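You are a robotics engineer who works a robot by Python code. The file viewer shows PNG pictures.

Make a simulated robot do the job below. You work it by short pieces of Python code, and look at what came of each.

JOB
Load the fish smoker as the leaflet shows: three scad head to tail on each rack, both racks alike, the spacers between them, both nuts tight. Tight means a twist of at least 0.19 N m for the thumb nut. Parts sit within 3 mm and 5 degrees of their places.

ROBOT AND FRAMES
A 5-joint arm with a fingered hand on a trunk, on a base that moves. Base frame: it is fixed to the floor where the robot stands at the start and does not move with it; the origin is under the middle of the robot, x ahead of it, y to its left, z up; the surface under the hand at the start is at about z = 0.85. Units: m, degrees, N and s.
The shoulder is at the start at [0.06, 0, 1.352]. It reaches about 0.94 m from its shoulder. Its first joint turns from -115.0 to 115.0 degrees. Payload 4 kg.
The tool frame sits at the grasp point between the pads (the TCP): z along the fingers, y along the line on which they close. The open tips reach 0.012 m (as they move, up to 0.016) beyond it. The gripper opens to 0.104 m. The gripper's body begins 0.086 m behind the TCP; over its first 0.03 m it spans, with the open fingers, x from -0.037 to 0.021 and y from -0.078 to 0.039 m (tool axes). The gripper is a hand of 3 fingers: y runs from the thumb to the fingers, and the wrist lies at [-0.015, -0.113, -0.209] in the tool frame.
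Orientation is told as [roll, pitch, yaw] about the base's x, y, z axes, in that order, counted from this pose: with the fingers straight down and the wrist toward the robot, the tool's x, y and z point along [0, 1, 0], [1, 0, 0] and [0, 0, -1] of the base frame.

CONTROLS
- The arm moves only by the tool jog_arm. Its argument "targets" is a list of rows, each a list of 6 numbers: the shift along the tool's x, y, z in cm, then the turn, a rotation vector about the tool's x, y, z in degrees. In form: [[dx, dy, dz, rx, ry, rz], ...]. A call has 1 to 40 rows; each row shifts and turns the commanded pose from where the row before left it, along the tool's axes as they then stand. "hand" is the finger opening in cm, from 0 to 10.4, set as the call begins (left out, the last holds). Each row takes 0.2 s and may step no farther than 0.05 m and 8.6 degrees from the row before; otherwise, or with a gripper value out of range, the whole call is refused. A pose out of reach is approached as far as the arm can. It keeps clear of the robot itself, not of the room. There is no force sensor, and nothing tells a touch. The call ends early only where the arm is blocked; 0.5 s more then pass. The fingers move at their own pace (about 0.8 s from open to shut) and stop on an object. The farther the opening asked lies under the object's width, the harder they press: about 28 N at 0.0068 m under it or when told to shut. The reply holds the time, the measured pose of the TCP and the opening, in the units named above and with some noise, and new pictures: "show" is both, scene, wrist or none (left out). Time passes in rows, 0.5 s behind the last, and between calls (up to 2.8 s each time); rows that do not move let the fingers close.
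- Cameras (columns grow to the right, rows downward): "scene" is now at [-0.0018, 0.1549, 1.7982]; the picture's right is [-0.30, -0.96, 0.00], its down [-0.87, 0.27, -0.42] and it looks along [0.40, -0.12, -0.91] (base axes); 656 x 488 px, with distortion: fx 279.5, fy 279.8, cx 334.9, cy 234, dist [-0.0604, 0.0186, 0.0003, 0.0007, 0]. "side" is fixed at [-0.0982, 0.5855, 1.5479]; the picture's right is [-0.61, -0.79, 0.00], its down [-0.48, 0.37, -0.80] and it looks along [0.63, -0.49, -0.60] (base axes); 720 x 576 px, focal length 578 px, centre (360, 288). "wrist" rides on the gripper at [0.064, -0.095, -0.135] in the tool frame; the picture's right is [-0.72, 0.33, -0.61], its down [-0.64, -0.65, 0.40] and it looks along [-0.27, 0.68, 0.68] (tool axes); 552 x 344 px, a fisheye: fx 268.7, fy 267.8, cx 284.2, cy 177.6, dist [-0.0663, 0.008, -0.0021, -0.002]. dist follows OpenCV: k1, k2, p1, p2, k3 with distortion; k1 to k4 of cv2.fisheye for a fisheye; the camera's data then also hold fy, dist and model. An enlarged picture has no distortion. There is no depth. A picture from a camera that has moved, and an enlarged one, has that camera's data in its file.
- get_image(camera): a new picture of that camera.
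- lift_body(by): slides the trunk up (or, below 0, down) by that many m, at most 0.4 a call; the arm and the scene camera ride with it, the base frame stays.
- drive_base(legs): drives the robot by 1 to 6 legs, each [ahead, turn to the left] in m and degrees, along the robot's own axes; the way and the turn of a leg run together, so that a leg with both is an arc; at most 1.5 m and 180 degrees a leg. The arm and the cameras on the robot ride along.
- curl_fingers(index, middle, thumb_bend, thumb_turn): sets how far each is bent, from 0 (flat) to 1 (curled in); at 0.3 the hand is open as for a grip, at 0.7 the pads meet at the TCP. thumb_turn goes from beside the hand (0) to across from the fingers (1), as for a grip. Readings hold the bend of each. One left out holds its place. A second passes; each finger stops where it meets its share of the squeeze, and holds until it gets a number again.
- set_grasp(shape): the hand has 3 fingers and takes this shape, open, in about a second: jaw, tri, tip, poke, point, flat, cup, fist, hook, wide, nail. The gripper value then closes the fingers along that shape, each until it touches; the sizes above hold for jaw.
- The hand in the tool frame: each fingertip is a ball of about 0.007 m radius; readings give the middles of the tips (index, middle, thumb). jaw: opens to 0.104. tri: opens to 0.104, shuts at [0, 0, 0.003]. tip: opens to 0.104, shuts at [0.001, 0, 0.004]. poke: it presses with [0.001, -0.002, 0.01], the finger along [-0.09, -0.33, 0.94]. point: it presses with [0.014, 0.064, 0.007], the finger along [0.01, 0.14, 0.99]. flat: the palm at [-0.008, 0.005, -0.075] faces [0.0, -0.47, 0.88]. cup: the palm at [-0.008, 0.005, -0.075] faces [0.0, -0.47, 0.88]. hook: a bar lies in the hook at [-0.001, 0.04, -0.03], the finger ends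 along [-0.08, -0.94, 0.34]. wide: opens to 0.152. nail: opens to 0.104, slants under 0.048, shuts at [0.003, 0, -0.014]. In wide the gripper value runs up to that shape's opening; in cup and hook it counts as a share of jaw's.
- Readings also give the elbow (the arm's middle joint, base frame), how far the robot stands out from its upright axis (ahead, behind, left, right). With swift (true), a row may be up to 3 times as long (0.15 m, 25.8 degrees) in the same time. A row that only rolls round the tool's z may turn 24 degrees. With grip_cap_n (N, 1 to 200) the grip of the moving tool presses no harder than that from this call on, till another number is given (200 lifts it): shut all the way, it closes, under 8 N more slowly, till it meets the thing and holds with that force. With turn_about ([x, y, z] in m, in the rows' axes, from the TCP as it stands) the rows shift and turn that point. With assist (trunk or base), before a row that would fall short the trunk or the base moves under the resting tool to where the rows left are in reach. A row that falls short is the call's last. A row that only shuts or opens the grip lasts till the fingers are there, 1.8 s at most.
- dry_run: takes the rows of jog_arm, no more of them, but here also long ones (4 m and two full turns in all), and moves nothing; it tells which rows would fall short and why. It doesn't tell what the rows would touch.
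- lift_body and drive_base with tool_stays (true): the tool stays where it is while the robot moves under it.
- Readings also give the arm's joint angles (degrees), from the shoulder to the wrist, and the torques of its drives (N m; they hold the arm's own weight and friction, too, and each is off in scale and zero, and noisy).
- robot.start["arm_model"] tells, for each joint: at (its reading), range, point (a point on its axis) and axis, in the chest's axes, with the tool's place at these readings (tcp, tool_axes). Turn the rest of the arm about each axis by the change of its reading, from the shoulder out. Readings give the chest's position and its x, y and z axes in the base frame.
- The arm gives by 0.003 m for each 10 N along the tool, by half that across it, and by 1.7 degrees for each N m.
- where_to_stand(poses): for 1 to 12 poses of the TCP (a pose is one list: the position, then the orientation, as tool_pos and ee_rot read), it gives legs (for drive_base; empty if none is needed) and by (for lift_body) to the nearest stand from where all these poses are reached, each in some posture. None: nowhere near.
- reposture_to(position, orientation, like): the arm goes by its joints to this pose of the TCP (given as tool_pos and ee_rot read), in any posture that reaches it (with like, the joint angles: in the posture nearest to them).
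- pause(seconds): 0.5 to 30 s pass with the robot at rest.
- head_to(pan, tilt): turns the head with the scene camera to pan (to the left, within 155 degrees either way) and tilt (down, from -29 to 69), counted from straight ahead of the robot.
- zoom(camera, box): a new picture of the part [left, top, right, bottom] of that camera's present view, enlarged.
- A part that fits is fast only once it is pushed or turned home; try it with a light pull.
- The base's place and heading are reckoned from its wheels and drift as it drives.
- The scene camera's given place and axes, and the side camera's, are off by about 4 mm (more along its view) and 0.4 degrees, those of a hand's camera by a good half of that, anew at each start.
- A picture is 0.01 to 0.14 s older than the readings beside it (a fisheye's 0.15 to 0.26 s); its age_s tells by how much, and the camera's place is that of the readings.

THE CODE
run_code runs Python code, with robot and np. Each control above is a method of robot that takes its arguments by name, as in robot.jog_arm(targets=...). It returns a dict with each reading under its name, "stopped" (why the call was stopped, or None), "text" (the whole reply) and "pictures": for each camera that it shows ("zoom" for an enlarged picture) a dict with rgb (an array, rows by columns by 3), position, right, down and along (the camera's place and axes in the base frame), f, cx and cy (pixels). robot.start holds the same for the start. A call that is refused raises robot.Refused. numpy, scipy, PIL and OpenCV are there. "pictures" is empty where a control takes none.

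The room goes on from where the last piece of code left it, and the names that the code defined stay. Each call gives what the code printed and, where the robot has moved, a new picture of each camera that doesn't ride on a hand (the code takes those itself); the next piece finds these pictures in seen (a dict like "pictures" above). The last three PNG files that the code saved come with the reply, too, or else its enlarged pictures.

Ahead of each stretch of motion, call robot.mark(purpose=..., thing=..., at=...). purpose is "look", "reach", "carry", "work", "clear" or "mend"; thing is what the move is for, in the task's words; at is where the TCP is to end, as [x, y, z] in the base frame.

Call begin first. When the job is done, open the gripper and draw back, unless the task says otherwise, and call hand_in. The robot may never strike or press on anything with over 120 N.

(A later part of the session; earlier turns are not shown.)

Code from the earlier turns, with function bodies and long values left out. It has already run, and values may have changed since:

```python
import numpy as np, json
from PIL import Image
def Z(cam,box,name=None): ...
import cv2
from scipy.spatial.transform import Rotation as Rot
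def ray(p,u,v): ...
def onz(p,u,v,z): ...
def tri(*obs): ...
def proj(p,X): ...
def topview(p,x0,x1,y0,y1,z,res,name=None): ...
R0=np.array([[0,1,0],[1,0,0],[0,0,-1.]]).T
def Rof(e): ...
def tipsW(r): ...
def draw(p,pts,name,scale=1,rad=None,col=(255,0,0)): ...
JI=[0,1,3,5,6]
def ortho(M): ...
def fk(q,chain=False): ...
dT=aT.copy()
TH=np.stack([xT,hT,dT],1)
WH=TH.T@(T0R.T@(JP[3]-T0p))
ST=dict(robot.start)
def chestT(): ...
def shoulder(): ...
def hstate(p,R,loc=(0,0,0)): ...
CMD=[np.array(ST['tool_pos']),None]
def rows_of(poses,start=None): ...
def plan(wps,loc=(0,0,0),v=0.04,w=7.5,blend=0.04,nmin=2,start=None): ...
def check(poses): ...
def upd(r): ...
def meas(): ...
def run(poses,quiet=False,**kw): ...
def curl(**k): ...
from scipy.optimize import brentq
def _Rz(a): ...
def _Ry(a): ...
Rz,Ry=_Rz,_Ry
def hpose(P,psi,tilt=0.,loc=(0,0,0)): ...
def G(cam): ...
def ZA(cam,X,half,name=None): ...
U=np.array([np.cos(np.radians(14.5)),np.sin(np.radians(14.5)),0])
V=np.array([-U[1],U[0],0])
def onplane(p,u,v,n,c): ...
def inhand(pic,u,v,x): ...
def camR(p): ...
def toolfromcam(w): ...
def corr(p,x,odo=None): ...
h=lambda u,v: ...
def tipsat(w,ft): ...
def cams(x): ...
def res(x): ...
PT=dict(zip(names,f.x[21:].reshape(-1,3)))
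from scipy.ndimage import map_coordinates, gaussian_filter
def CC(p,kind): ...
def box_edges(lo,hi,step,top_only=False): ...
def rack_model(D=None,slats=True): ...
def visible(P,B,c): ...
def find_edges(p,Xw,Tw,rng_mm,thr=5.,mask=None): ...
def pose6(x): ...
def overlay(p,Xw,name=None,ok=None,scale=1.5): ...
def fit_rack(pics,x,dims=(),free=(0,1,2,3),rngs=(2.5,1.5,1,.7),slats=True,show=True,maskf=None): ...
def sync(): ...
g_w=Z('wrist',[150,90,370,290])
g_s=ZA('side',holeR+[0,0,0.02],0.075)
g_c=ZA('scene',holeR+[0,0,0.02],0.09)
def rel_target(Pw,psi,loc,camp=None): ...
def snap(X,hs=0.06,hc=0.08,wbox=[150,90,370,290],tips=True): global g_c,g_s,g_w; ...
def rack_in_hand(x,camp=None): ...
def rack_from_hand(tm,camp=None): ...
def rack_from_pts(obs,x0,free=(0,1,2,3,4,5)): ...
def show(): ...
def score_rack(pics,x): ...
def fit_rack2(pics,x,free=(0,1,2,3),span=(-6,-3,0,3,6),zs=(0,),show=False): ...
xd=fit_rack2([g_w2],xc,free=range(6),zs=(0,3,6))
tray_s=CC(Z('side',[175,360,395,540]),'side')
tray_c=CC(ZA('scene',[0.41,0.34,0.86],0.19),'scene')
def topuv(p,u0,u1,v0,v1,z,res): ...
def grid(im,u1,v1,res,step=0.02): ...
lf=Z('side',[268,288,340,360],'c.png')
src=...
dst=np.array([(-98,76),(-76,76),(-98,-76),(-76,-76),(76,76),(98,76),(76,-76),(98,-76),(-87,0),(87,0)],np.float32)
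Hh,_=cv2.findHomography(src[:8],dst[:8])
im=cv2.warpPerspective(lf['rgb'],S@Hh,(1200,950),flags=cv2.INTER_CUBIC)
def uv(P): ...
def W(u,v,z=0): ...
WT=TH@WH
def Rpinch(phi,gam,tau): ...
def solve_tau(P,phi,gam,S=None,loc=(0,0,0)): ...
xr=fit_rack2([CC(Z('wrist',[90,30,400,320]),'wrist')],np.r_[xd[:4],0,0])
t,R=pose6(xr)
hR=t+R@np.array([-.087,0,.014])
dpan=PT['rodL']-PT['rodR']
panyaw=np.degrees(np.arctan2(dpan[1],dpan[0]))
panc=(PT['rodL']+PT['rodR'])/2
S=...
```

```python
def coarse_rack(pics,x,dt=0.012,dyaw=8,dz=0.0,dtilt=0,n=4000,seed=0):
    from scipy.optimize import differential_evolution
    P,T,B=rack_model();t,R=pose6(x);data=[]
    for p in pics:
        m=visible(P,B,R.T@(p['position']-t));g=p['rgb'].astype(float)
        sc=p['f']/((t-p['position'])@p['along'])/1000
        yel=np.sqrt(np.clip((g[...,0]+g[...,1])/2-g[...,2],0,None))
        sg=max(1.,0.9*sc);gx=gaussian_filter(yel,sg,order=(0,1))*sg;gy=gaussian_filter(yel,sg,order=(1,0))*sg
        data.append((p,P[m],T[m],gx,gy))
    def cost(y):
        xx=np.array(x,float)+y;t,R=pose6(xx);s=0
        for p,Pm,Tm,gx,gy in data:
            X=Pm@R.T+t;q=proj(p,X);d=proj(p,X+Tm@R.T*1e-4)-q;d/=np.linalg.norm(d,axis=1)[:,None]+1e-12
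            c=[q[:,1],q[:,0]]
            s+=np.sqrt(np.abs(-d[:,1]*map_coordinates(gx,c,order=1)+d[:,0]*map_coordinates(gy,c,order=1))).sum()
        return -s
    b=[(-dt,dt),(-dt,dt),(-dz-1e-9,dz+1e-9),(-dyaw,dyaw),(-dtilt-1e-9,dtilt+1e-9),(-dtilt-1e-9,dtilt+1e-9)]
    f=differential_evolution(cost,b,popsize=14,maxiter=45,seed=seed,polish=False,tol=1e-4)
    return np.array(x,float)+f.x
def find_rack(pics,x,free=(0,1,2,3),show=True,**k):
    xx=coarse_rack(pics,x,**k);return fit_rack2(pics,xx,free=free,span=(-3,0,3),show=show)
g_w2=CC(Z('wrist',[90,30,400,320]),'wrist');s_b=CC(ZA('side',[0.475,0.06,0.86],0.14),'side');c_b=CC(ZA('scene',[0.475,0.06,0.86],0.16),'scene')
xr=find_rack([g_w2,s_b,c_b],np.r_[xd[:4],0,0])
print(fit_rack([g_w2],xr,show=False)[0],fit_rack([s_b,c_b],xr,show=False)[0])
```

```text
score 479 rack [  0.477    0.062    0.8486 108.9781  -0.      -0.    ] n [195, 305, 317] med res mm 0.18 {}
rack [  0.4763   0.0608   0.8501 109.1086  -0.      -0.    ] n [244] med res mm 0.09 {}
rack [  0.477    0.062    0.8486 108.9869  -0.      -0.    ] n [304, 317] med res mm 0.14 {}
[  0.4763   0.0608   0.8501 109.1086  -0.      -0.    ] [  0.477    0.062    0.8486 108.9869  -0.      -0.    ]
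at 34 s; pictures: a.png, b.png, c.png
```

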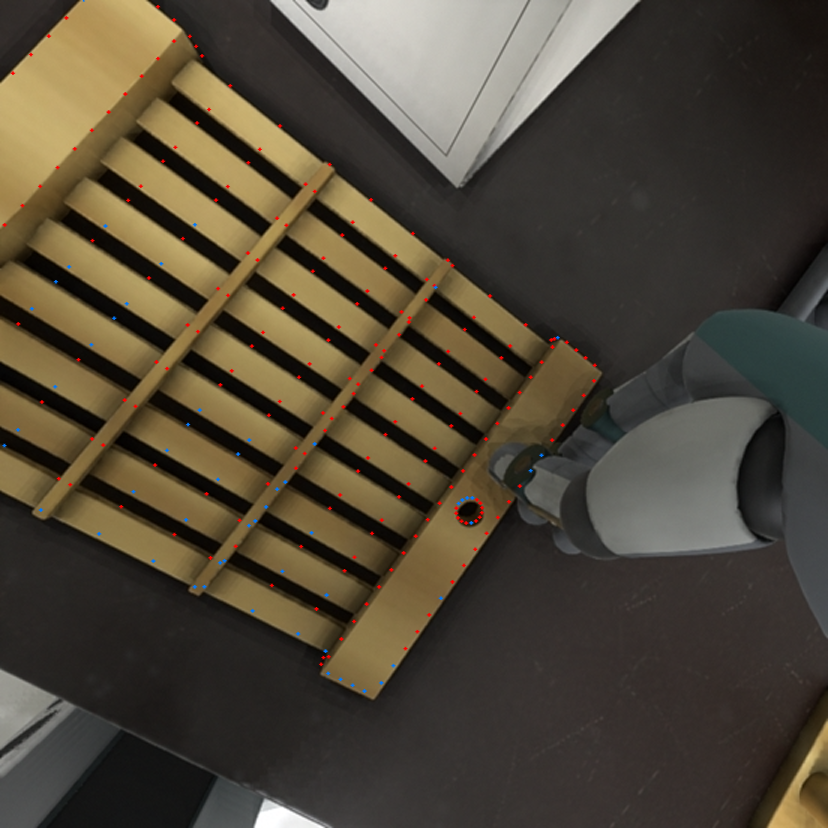

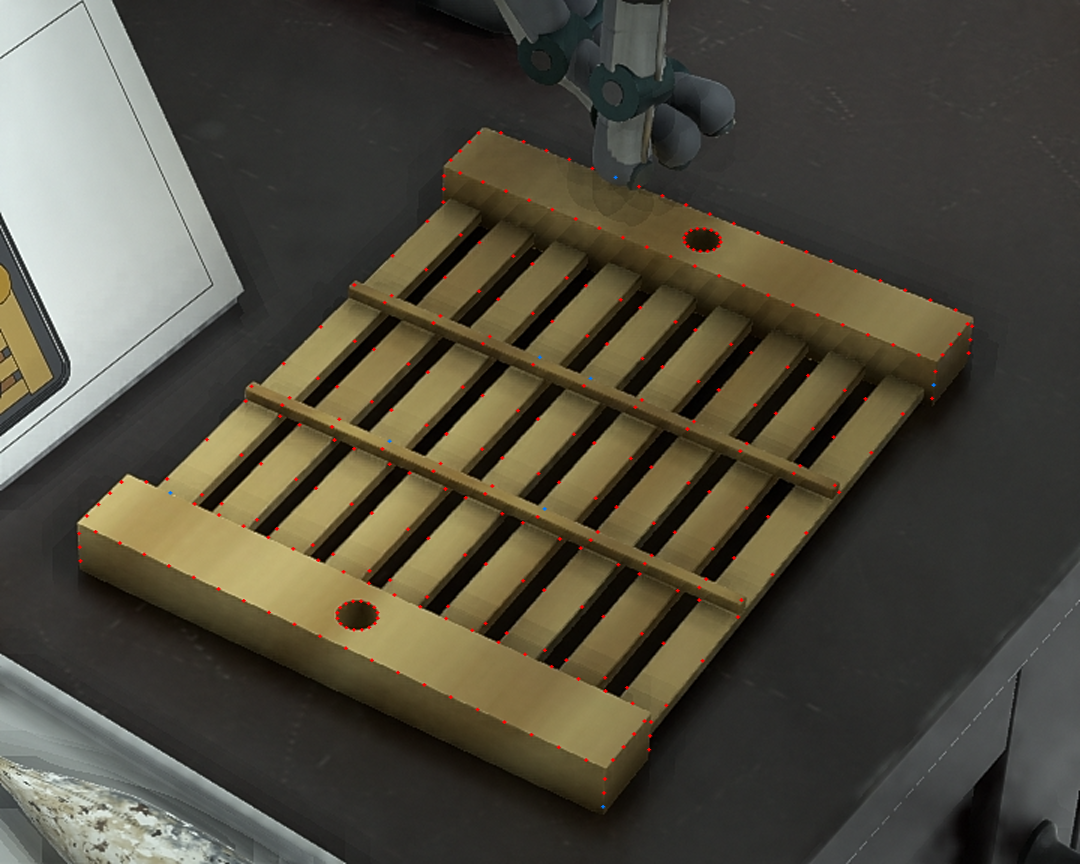

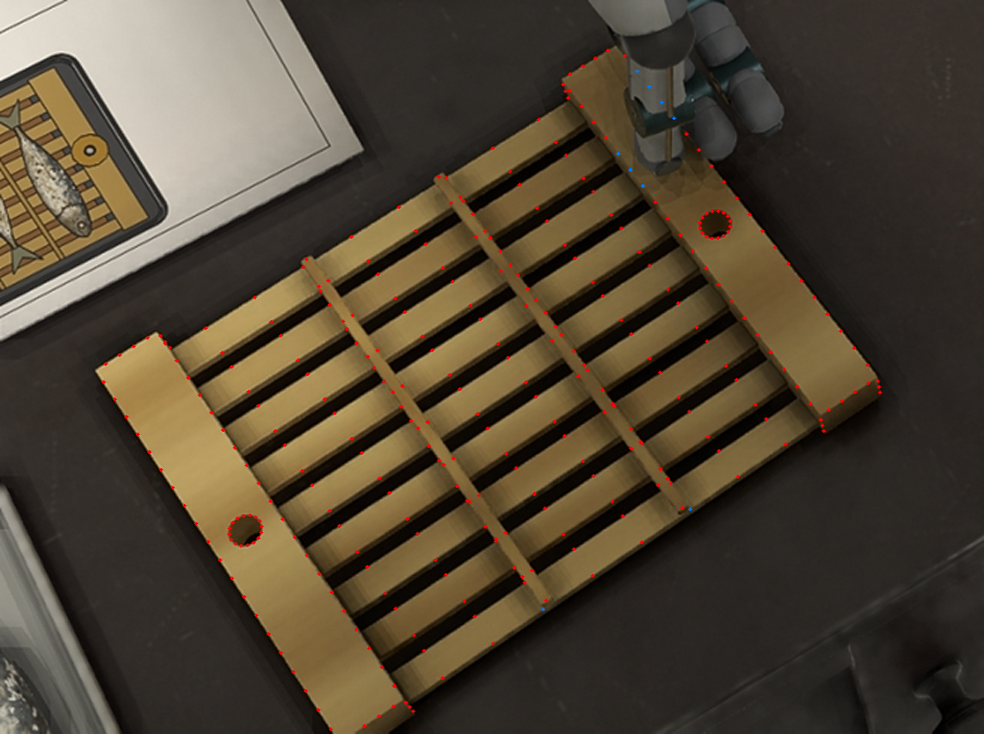

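```python
def Rpinch(phi,gam,tau): return Rz(phi)@Ry(gam)@Rot.from_euler('x',tau,degrees=True).as_matrix()@R0
t,R=pose6(xr);hR=t+R@np.array([-.087,0,.014])
for su in(0.03,0.05):
  for sv in(0.10,0.13,0.16,0.19):
    S=W(su,sv,1.10);o=[]
    for gam in(4,8):
        a=solve_tau(hR,xr[3]-180,gam,S);b=solve_tau(np.r_[PT['rodR'][:2],0.893],panyaw-180,gam,S)
        o.append('gam %d pick tau %.1f r %.3f | place tau %.1f r %.3f z %.3f'%(gam,a[0],np.linalg.norm(a[2]-S),b[0],np.linalg.norm(b[2]-S),b[2][2]))
    print(su,sv,o)
print('fish')
for a,b in((50,-18),(0,18),(-50,-18)):
  P=panc+Rz(panyaw)@np.array([a,-b,0])/1000;P[2]=0.897
  for sv in(0.16,0.20,0.24,0.28,0.32):
    S=W(0.03,sv,1.10);print(a,sv,['g%d tau %.1f r %.3f'%(g,solve_tau(P,panyaw-180,g,S)[0],np.linalg.norm(solve_tau(P,panyaw-180,g,S)[2]-S)) for g in(0,5,10)])
```

```text
0.03 0.1 ['gam 4 pick tau 78.8 r 0.348 | place tau 50.9 r 0.625 z 1.021', 'gam 8 pick tau 65.8 r 0.332 | place tau 45.3 r 0.640 z 1.044']
0.03 0.13 ['gam 4 pick tau 58.8 r 0.346 | place tau 47.0 r 0.651 z 1.032', 'gam 8 pick tau 52.2 r 0.351 | place tau 41.8 r 0.666 z 1.053']
0.03 0.16 ['gam 4 pick tau 50.5 r 0.366 | place tau 43.7 r 0.676 z 1.041', 'gam 8 pick tau 45.0 r 0.376 | place tau 39.0 r 0.692 z 1.060']
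0.03 0.19 ['gam 4 pick tau 44.8 r 0.390 | place tau 41.0 r 0.701 z 1.048', 'gam 8 pick tau 40.0 r 0.402 | place tau 36.6 r 0.718 z 1.066']
0.05 0.1 ['gam 4 pick tau 66.0 r 0.318 | place tau 48.4 r 0.614 z 1.028', 'gam 8 pick tau 58.1 r 0.316 | place tau 43.1 r 0.629 z 1.050']
0.05 0.13 ['gam 4 pick tau 54.2 r 0.332 | place tau 44.9 r 0.639 z 1.038', 'gam 8 pick tau 48.2 r 0.339 | place tau 40.0 r 0.655 z 1.058']
0.05 0.16 ['gam 4 pick tau 47.2 r 0.354 | place tau 41.9 r 0.665 z 1.046', 'gam 8 pick tau 42.1 r 0.365 | place tau 37.3 r 0.681 z 1.064']
0.05 0.19 ['gam 4 pick tau 42.1 r 0.378 | place tau 39.3 r 0.690 z 1.053', 'gam 8 pick tau 37.6 r 0.391 | place tau 35.1 r 0.707 z 1.070']
fish
50 0.16 ['g0 tau 68.4 r 0.546', 'g5 tau 60.9 r 0.551', 'g10 tau 51.4 r 0.567']
50 0.2 ['g0 tau 58.8 r 0.573', 'g5 tau 52.3 r 0.584', 'g10 tau 44.5 r 0.604']
50 0.24 ['g0 tau 52.3 r 0.604', 'g5 tau 46.5 r 0.619', 'g10 tau 39.8 r 0.640']
50 0.28 ['g0 tau 47.5 r 0.637', 'g5 tau 42.2 r 0.653', 'g10 tau 36.1 r 0.675']
50 0.32 ['g0 tau 43.6 r 0.670', 'g5 tau 38.7 r 0.687', 'g10 tau 33.1 r 0.709']
0 0.16 ['g0 tau 63.2 r 0.605', 'g5 tau 56.3 r 0.614', 'g10 tau 47.8 r 0.633']
0 0.2 ['g0 tau 55.8 r 0.635', 'g5 tau 49.6 r 0.648', 'g10 tau 42.4 r 0.668']
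0 0.24 ['g0 tau 50.5 r 0.667', 'g5 tau 44.8 r 0.682', 'g10 tau 38.3 r 0.703']
0 0.28 ['g0 tau 46.2 r 0.699', 'g5 tau 41.0 r 0.716', 'g10 tau 35.1 r 0.738']
0 0.32 ['g0 tau 42.8 r 0.732', 'g5 tau 37.9 r 0.750', 'g10 tau 32.5 r 0.772']
-50 0.16 ['g0 tau 50.1 r 0.622', 'g5 tau 44.5 r 0.637', 'g10 tau 38.1 r 0.659']
-50 0.2 ['g0 tau 45.7 r 0.655', 'g5 tau 40.6 r 0.672', 'g10 tau 34.7 r 0.694']
-50 0.24 ['g0 tau 42.2 r 0.689', 'g5 tau 37.4 r 0.706', 'g10 tau 32.0 r 0.728']
-50 0.28 ['g0 tau 39.2 r 0.723', 'g5 tau 34.7 r 0.741', 'g10 tau 29.7 r 0.763']
-50 0.32 ['g0 tau 36.6 r 0.757', 'g5 tau 32.4 r 0.775', 'g10 tau 27.8 r 0.797']
at 34 s; pictures: none, as the robot has not moved
```

```python
robot.mark(purpose='reach',thing='lower rack (stand for a fingertip pinch across its bar)',at=[0.24,-0.12,0.96])
P,psi,_,_=hstate(*CMD)
r=run(plan([(P+[-0.03,0,0.19],psi,0)]))
def base():
    x,y,hd=ST['robot x, y, heading'];return np.r_[uv(np.array([x,y])),hd]
def drive(legs,**k):
    c0,R0_=chestT();loc=(R0_.T@(CMD[0]-c0),R0_.T@CMD[1])
    r=robot.drive_base(legs=legs,**k);upd(r)
    c1,R1=chestT()
    if not k.get('tool_stays'): CMD[0],CMD[1]=c1+R1@loc[0],R1@loc[1]
    print('t',r['time_s'],'stopped',r['stopped'],'base u,v,heading',base(),'shoulder',uv(shoulder()),'tool',ST['tool_pos'],'err',np.round(1000*(meas()[0]-CMD[0]),1))
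    return r
r=drive([[-0.012,-73.4]])
b=base();dh=-74.8-b[2]
if not r['stopped']:
    r=drive([[-0.06,float(dh)],[float(-(0.26-b[1])+0.06),0]])
print(r['text'])
```

```text
t 35.3 stopped None pos [ 0.4971 -0.0345  1.0771] err mm [-0.4  0.3 -0.2] deg [ 0.1  -0.07 -0.31] q [-21.2  16.9 118.1  44.8   5.3] chest [0.0877, -0.1785, 1.2235]
t 38.9 stopped None base u,v,heading [  0.0349  -0.1863 -72.2   ] shoulder [ 0.0383 -0.2463] tool [0.351, -0.5129, 1.0773] err [ 0.7 -1.   1. ]
t 48.6 stopped None base u,v,heading [  0.0257   0.2555 -74.9   ] shoulder [0.0272 0.1969] tool [0.2163, -0.0976, 1.0765] err [ 1.2 -0.5 -0.7]
time_s: 48.6
tool_pos: [0.2163, -0.0976, 1.0765]
ee_rot: [-0.1, 37.0, -58.9]
width: 0.004
shape: fingers
bend: [0.72, 0.72, 0.74, 0.88]
fingertips: [[0.0057, 0.0028, 0.0028], [-0.0113, 0.0024, 0.0017], [0.023, 0.0079, -0.0032]]
joint angles: [-21.2, 17.0, 0.0, 118.0, 0.0, 45.0, 5.2]
joint torques: [0.88, -13.12, -0.15, -7.27, 0.18, -0.22, -0.11]
elbow: [0.0586, 0.0907, 1.5346]
trunk travel left (down, up): [-0.736, 0.254]
robot x, y, heading: [-0.0391, 0.2538, -74.9]
stands out: [0.5, 0.286, 0.326, 0.326]
chest position: [-0.0386, 0.2554, 1.2233]
chest axes: [[0.261, -0.9653, 0.0002], [0.9653, 0.261, -0.0001], [0.0, 0.0003, 1.0]]
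head pan, tilt: [-17.2, 65.3]
at 49 s; pictures: scene, side
```

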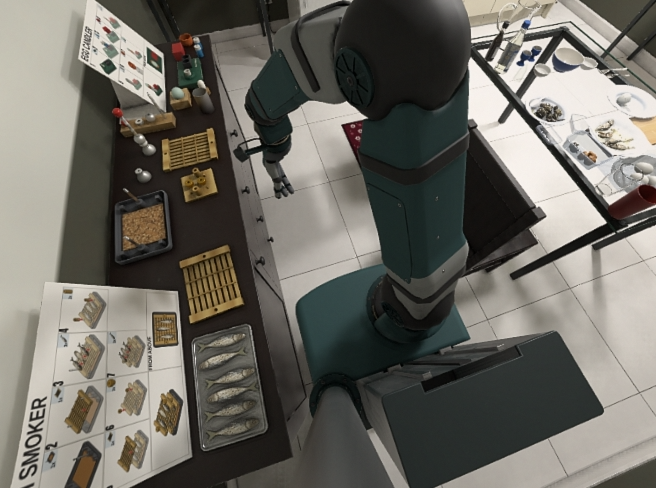

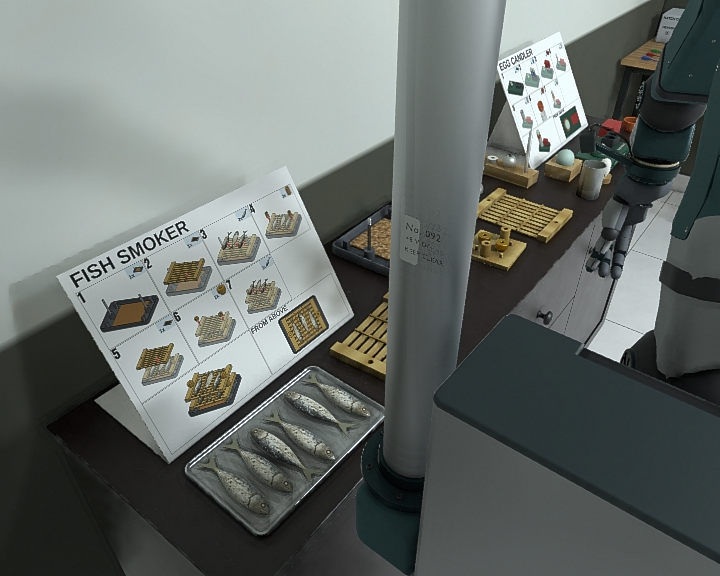

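```python
def lift(by,**k):
    z0=chestT()[0][2];r=robot.lift_body(by=by,**k);upd(r)
    if not k.get('tool_stays'): CMD[0]=CMD[0]+[0,0,chestT()[0][2]-z0]
    print('t',r['time_s'],r['stopped'],'shoulder z',shoulder()[2],'err',np.round(1000*(meas()[0]-CMD[0]),1))
lift(-0.115)
r=robot.set_grasp(shape='tip');upd(r);print(r['bend'],r['width'],r['fingertips'])
c_b=CC(ZA('scene',[0.477,0.06,0.86],0.16),'scene')
xr2=find_rack([c_b],xr,free=(0,1,3))
pan_c3=CC(ZA('scene',panc-[0,0,0.05],0.17),'scene')
draw(pan_c3,np.array([PT[k] for k in('rodL','rodR','pBL','pFL','pBR','pFR')]),'b.png',1.5)
f_w=CC(Z('wrist',[190,110,370,290]),'wrist');p,R=sync();draw(f_w,p+np.array(ST['fingertips'])@R.T,'c.png',1.3,.007)
```

```text
t 50.6 None shoulder z 1.10779332229449 err [ 3.1 -1.1  1.4]
[0.32, 0.92, 0.36, 0.98] 0.0939 [[0.0007, 0.0546, 0.0046], [-0.0091, -0.0059, -0.0451], [0.0014, -0.0574, 0.0019]]
score 170 rack [  0.4739   0.0674   0.8486 110.0042  -0.      -0.    ] n [293] med res mm 0.20 {}
at 54 s; pictures: scene, side, a.png, b.png, c.png
```

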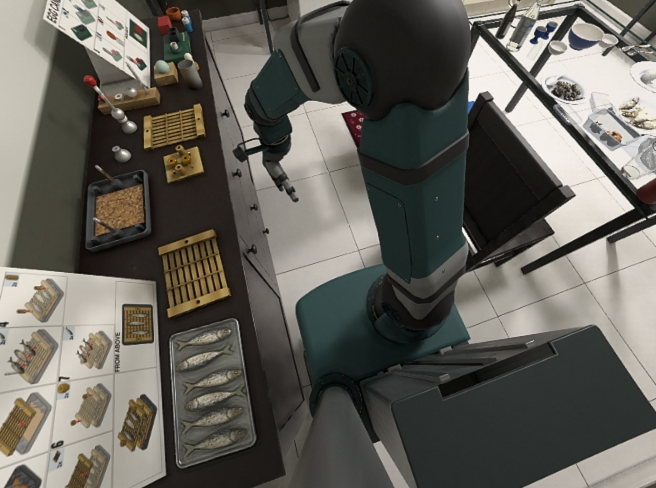

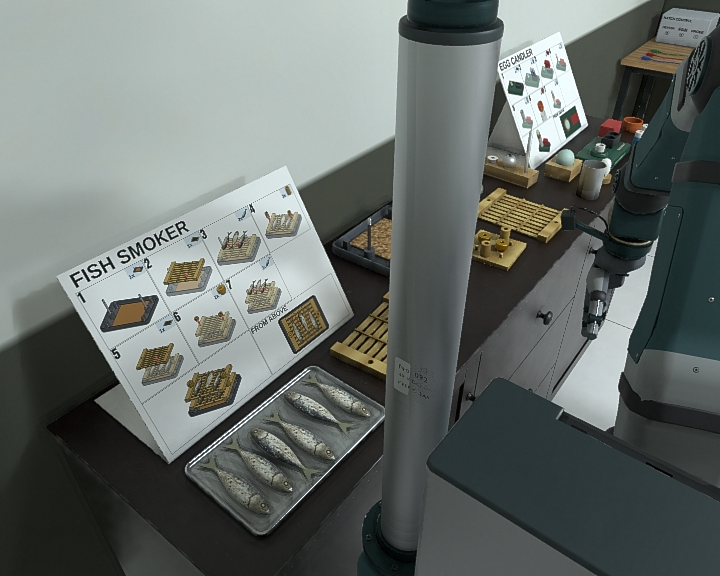

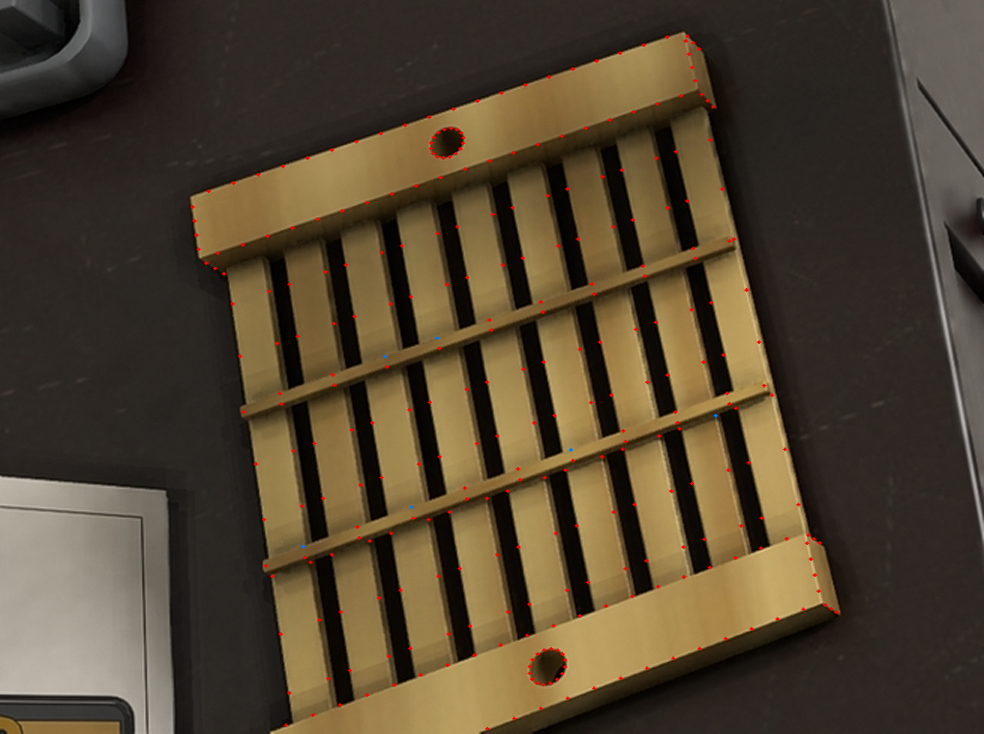

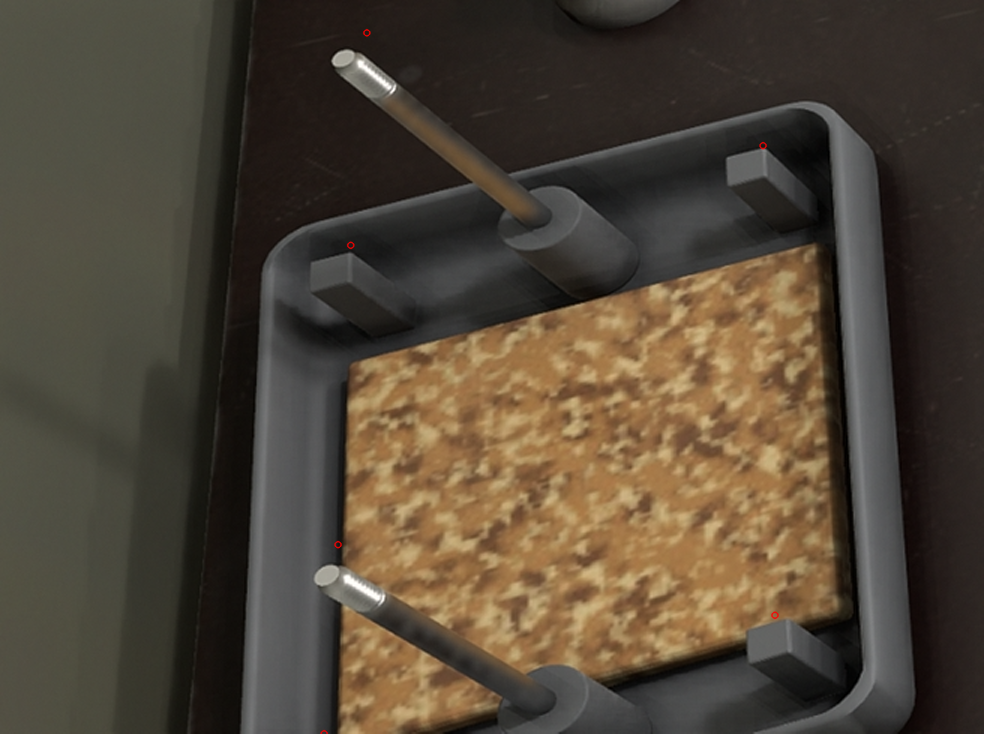

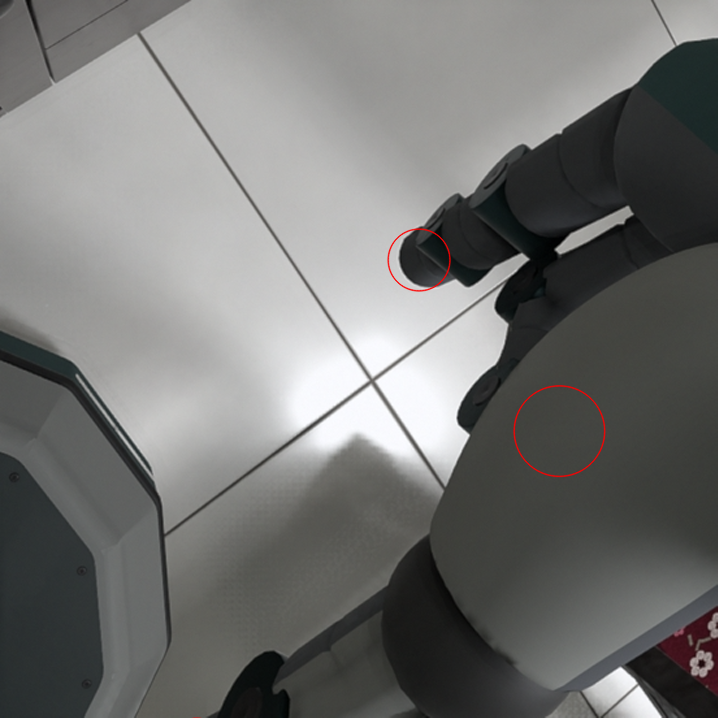

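```python
def resync():
    p1,R1=meas();p2,R2=sync();c,Rc=chestT();p3,R3=fk(np.array(ST['joint angles'])[JI])
    p=(p1+p2+c+Rc@p3)/3;R=ortho(R1+R2+Rc@R3)
    print('resync',np.round(1000*(p-CMD[0]),1),np.round(Rot.from_matrix(R@CMD[1].T).as_rotvec(degrees=True),2));CMD[0],CMD[1]=p,R
resync()
PC=np.array([0.001,0,0.0065])   # pinch centre, tool frame
LP=TH.T@PC
def pin(P,phi,gam,pc=None):
    pc=PC if pc is None else pc
    tau,R,Wr=solve_tau(np.array(P,float),phi,gam,loc=pc);_,psi,tilt,inf=hstate(P-R@pc,R)
    return (np.array(P,float),psi,tilt),tau,inf
t,R=pose6(xr2);hR=t+R@np.array([-.087,0,.0133]);phi=xr2[3]-180
wp,tau,inf=pin(hR+[0,0,0.03],phi,4);print(wp,tau,inf)
P0,psi0,tl0,_=hstate(*CMD,LP)
ps=plan([(W(0.40,-0.16,0.98),(psi0+2*wp[1])/3,wp[2]*.7),wp],loc=LP,blend=0.08);check(ps)
print(robot.dry_run(targets=rows_of(ps))['text'])
```

```text
resync [ 2.  -0.7  0.4] [-0.03  0.03 -0.2 ]
(array([ 0.5037, -0.0143,  0.8919]), np.float64(-86.05432413493531), np.float64(50.81176520564014)) 42.23514276863028 {'az': np.float64(-26.158967774461267), 'roll': np.float64(-59.895356360474054), 'lat': np.float64(-1.44073004105687e-14), 'reach': np.float64(0.3855738617988916)}
n 11 reach 0.380..0.418 roll [ -8. -60.] az [-52. -26.]
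every row is in reach
fingertips at the last pose, as now bent (base frame): [[0.52, -0.067, 0.891], [0.462, -0.027, 0.925], [0.479, 0.04, 0.9]]
at 56 s; pictures: scene, side
```

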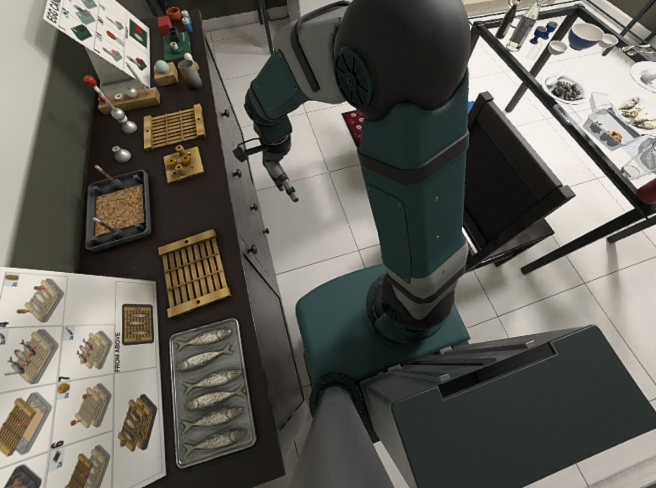

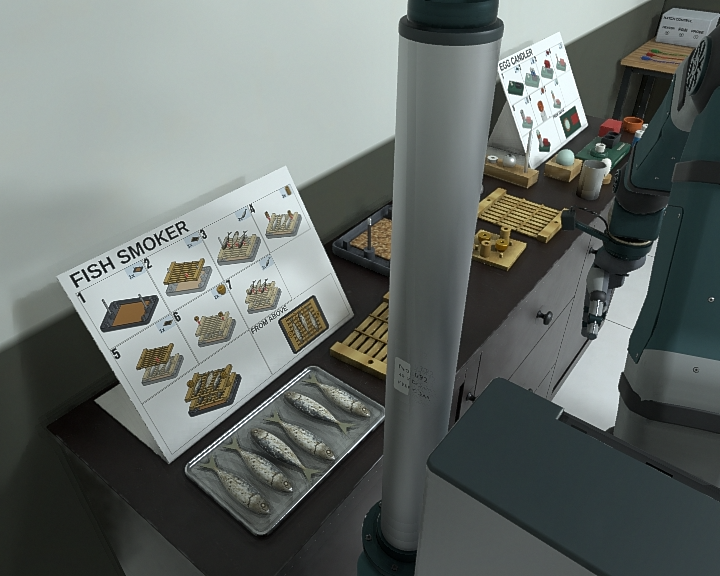

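```python
robot.mark(purpose='reach',thing='lower rack',at=[float(a) for a in hR])
r=run(ps,hand=3.2);print(ST['width'],ST['bend'],ST['fingertips'])
def snap2(X,hc=0.07,wbox=[190,130,330,270],tips=True,side=None):
    global g_w,g_c,g_s
    p,R=sync();g_w=CC(Z('wrist',wbox),'wrist');g_c=CC(ZA('scene',X,hc),'scene')
    tw=p+np.array(ST['fingertips'])@R.T
    L=[(g_w,'b',1.4),(g_c,'c',1.3)]
    if side: g_s=CC(ZA('side',X,side),'side');L.append((g_s,'a',1.2))
    for q,n,s in L:
        if tips: draw(q,tw,n+'.png',s,.007)
        else: Image.fromarray(cv2.resize(q['rgb'],None,fx=s,fy=s,interpolation=cv2.INTER_CUBIC)).save(n+'.png')
g_w2=CC(Z('wrist',[90,30,400,320]),'wrist');xr3=find_rack([g_w2],xr2,dt=0.006,dyaw=2,dz=0.003)
snap2(hR+[0,0,0.02])
```

```text
t 58.7 stopped None pos [ 0.4983 -0.0157  0.8969] err mm [-0.7  0.7  0.8] deg [-0.23  0.06  0.01] q [-48.8  34.2 125.3 -30.2  59.7] chest [-0.0365, 0.2545, 1.1078]
0.0287 [0.57, 0.93, 0.58, 1.0] [[-0.0002, 0.0227, 0.0039], [-0.0087, -0.0041, -0.0474], [-0.0002, -0.0237, 0.0029]]
score 93 rack [  0.4706   0.0668   0.8488 110.1485  -0.       0.    ] n [121] med res mm 0.09 {}
at 59 s; pictures: scene, side, a.png, b.png, c.png
```

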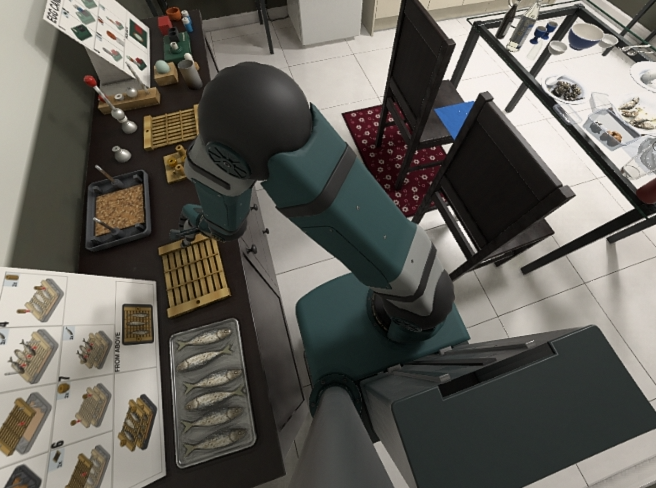

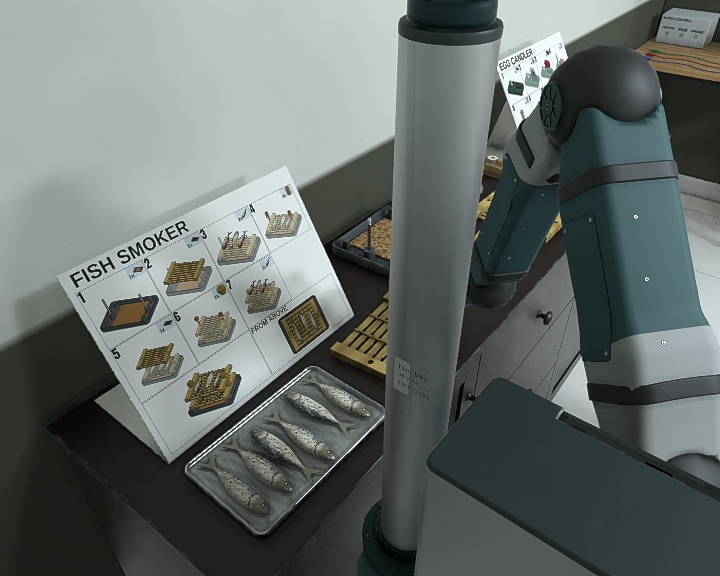

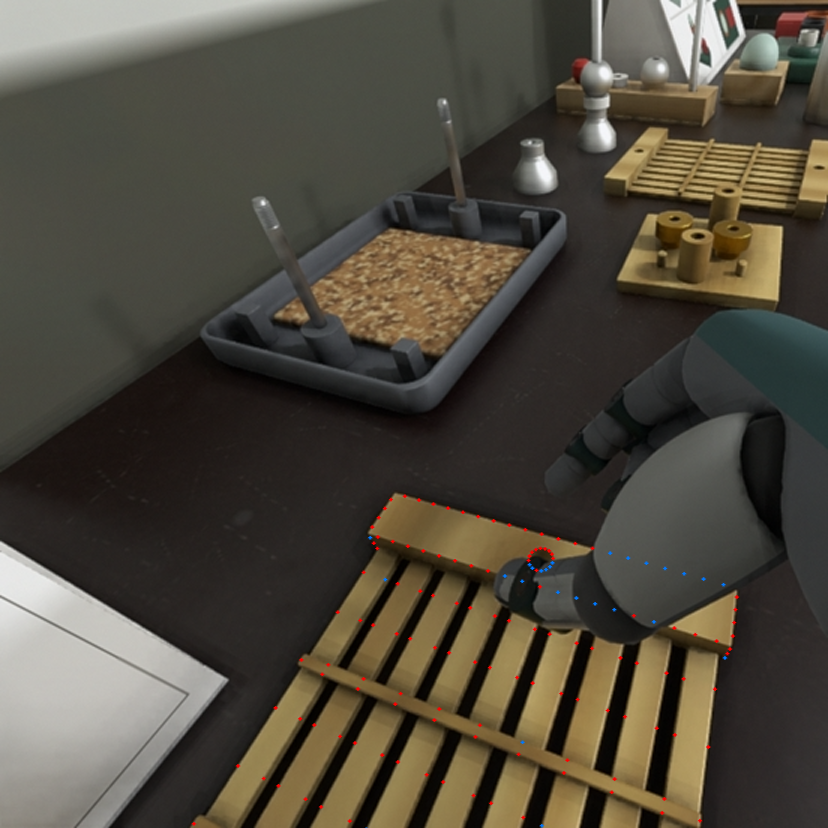

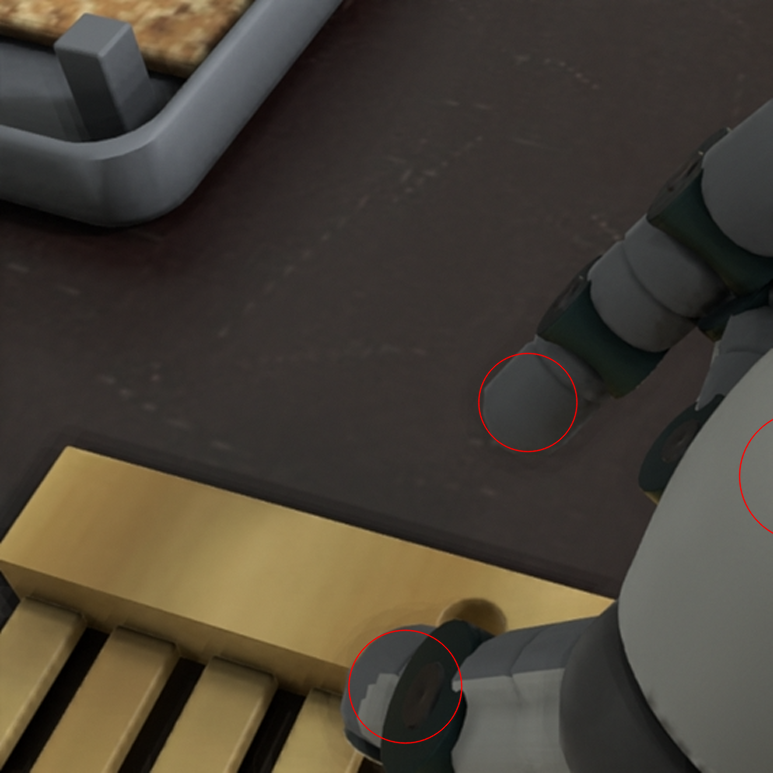

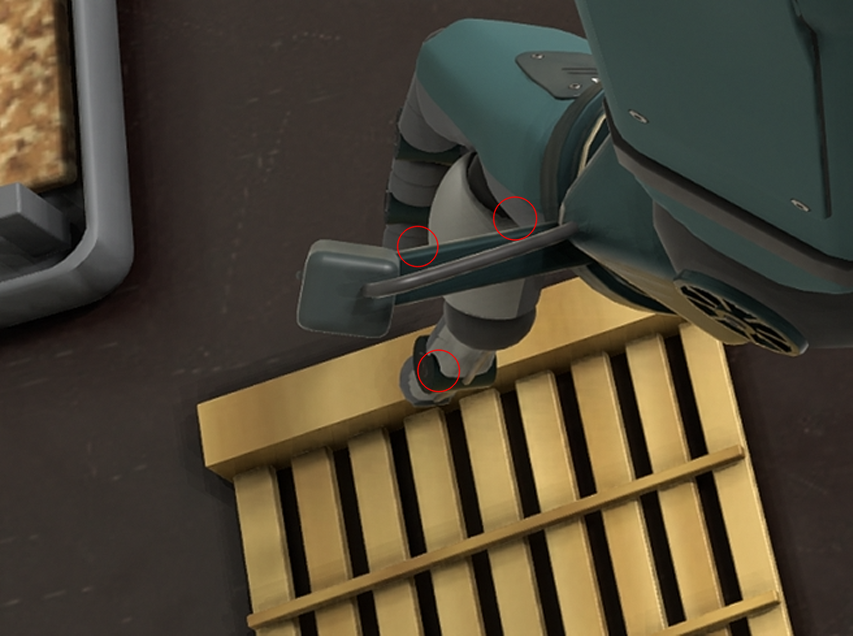

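```python
PC=np.array([0.0,0,0.0035]);LP=TH.T@PC
def tocmd(Pw,phi=0.,camp=None):
    p,R=camp or sync();D=CMD[1]@R.T
    return CMD[0]+D@(np.array(Pw)-p),phi+np.degrees(np.arctan2(D[1,0],D[0,0]))
t,R=pose6(xr3);hR=t+R@np.array([-.087,0,.0133])
Pt,phi=tocmd(hR,xr3[3]-180)
wp1,tau,inf=pin(Pt+[0,0,0.014],phi,4);wp,tau,inf=pin(Pt,phi,4);print(Pt,tau)
r=run(plan([wp1,wp],loc=LP,v=0.012,blend=0.005));show()
g_w2=CC(Z('wrist',[120,120,400,344]),'wrist');xr4=fit_rack2([g_w2],xr3,show=True)
def tips_in_rack(x):
    p,R=sync();t,Rr=pose6(x);q=(p+np.array(ST['fingertips'])@R.T-t)@Rr*1000;print('tips in rack frame (I,M,T)',np.round(q,1).tolist());return q
tips_in_rack(xr4)
snap2(hR)
```

```text
[ 0.5037 -0.0143  0.8619] 42.705391643610575
t 59.9 stopped None pos [ 0.5003 -0.0147  0.8662] err mm [-1.2  0.6  1.7] deg [-0.1  -0.03  0.24] q [-49.   39.6 123.7 -34.4  60.3] chest [-0.0367, 0.2544, 1.1079]
59.9 [0.5003, -0.0147, 0.8662] [0.57, 0.93, 0.58, 1.0] [[-0.2, 15.8, 16.8], [-8.7, 25.3, -40.3], [-0.2, -20.7, -11.9]] [ -0.29 -14.35  -4.88  -0.65  -0.17]
score 122 rack [  0.4702   0.0639   0.8452 110.0801  -0.       0.    ] n [146] med res mm 0.07 {}
tips in rack frame (I,M,T) [[-109.4, -2.2, 16.6], [-84.7, 38.8, 50.3], [-63.1, -1.5, 20.4]]
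at 60 s; pictures: scene, side, a.png, b.png, c.png
```

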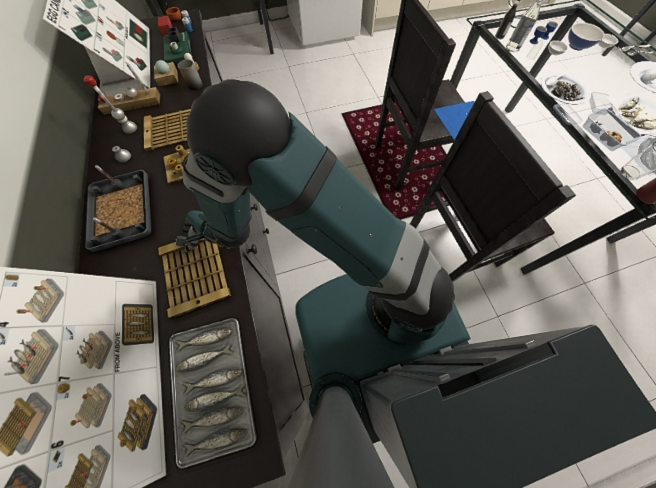

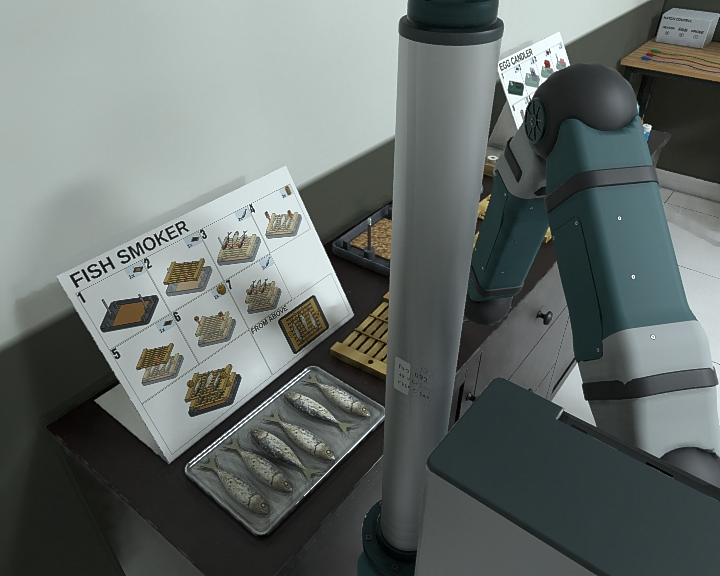

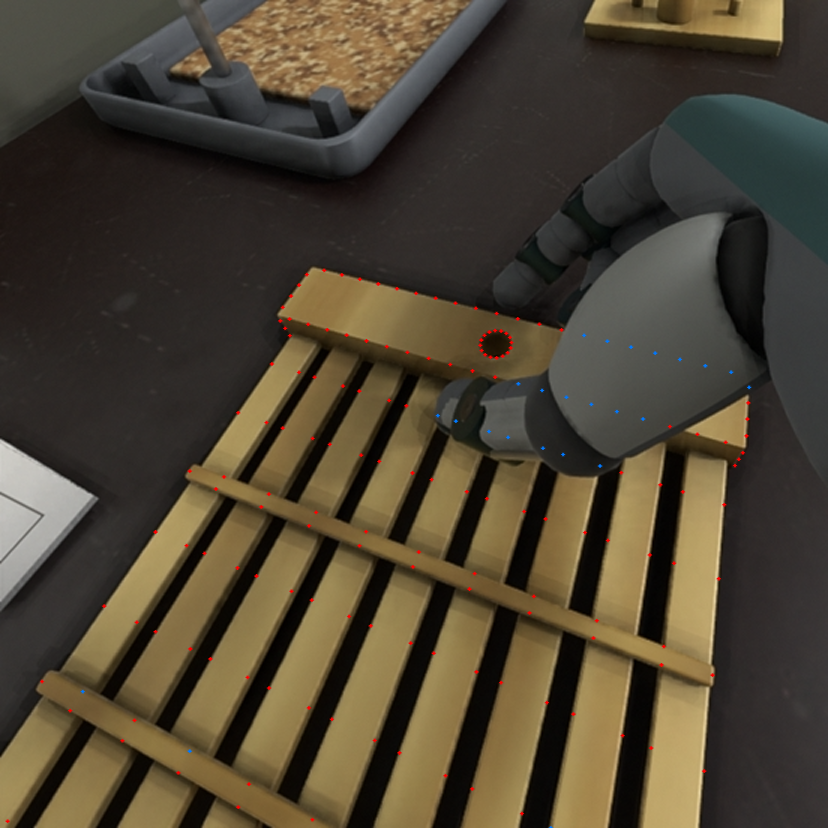

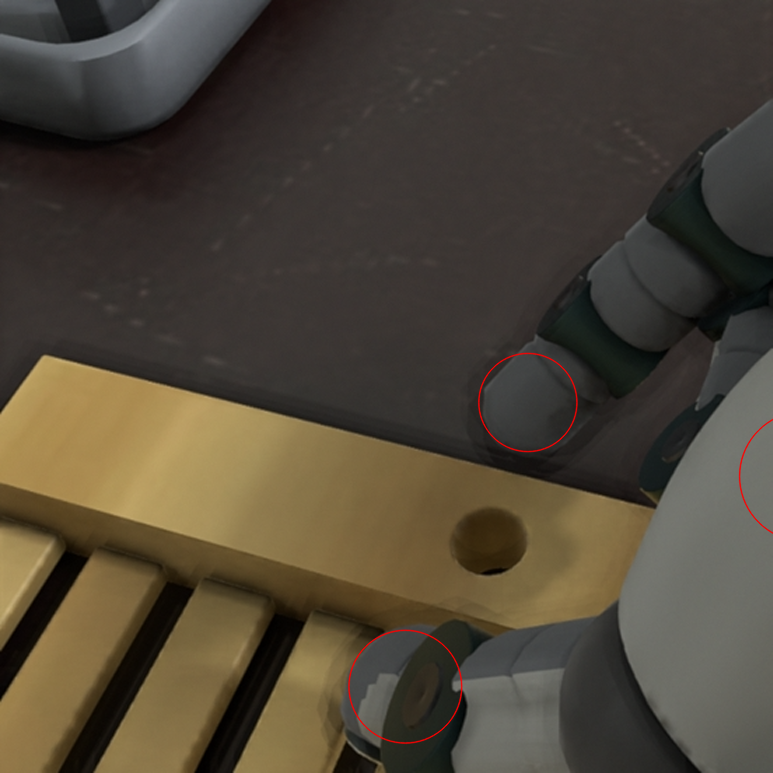

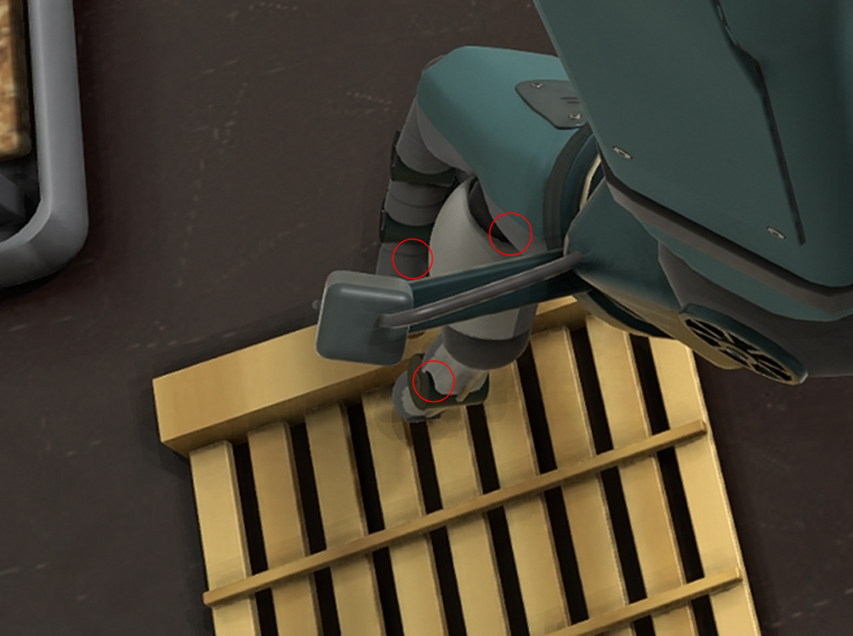

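```python
p,R=sync();pm,Rm=meas();print('cam-meas',1000*(p-pm),Rot.from_matrix(R@Rm.T).as_rotvec(degrees=True),'cam-CMD',1000*(p-CMD[0]))
c_b=CC(ZA('scene',[0.477,0.06,0.86],0.16),'scene')
xsc=find_rack([c_b,g_c],xr2,free=(0,1,3),dt=0.008,dyaw=2,show=False)
xsc6=fit_rack([c_b,g_c],xsc,free=range(6),show=False)[0]
g_w3=CC(Z('wrist',[150,150,420,344]),'wrist');xw6=fit_rack([g_w2,g_w3,g_w],xr4,free=range(6),show=False)[0]
def inrack(p,x):
    t,R=pose6(x);q=dict(p);q.update(position=R.T@(p['position']-t),right=R.T@p['right'],down=R.T@p['down'],along=R.T@p['along']);return q
for xs_,xw_ in((xsc,xr4),(xsc6,xw6)):
    print(1000*np.hstack(tri((inrack(g_c,xs_),413/1.3,402/1.3),(inrack(g_w,xw_),403/1.4,686/1.4))));tips_in_rack(xw_)
q=ZA('scene',hR+[0,0.02,0.0],0.03,'a.png')
```

```text
cam-meas [-0.5361 -3.1065  0.0708] [-0.0775  0.0179 -0.1535] cam-CMD [-1.7701 -2.4896  1.7552]
score 224 rack [  0.4739   0.0675   0.8486 110.0154  -0.      -0.    ] n [264, 140] med res mm 0.23 {}
rack [  0.4721   0.0685   0.8518 110.0373  -0.1402  -0.1651] n [266, 139] med res mm 0.10 {}
rack [  0.4703   0.0639   0.8449 110.0535  -0.0567   0.2493] n [146, 140, 47] med res mm 0.06 {}
[-71.2711  -9.4037  -0.887    1.2256]
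tips in rack frame (I,M,T) [[-109.4, -2.2, 16.6], [-84.7, 38.8, 50.3], [-63.1, -1.5, 20.4]]
[-71.4965  -9.6846  -1.559    1.3228]
tips in rack frame (I,M,T) [[-109.4, -2.2, 16.4], [-85.0, 38.8, 50.2], [-63.2, -1.5, 20.4]]
Traceback (most recent call last):
  File "code47", line 11, in <module>
    q=ZA('scene',hR+[0,0.02,0.0],0.03,'a.png')
  File "code17", line 13, in ZA
    return Z(cam,[int(round(c[0]-hw)),int(round(c[1]-hh)),int(round(c[0]+hw)),int(round(c[1]+hh))],name)
  File "code1", line 10, in Z
    if name: sv(p,name)
             ~~^^^^^^^^
TypeError: 'float' object is not callable
at 60 s; pictures: 228_zoom.png, 229_zoom.png, 233_zoom.png
```

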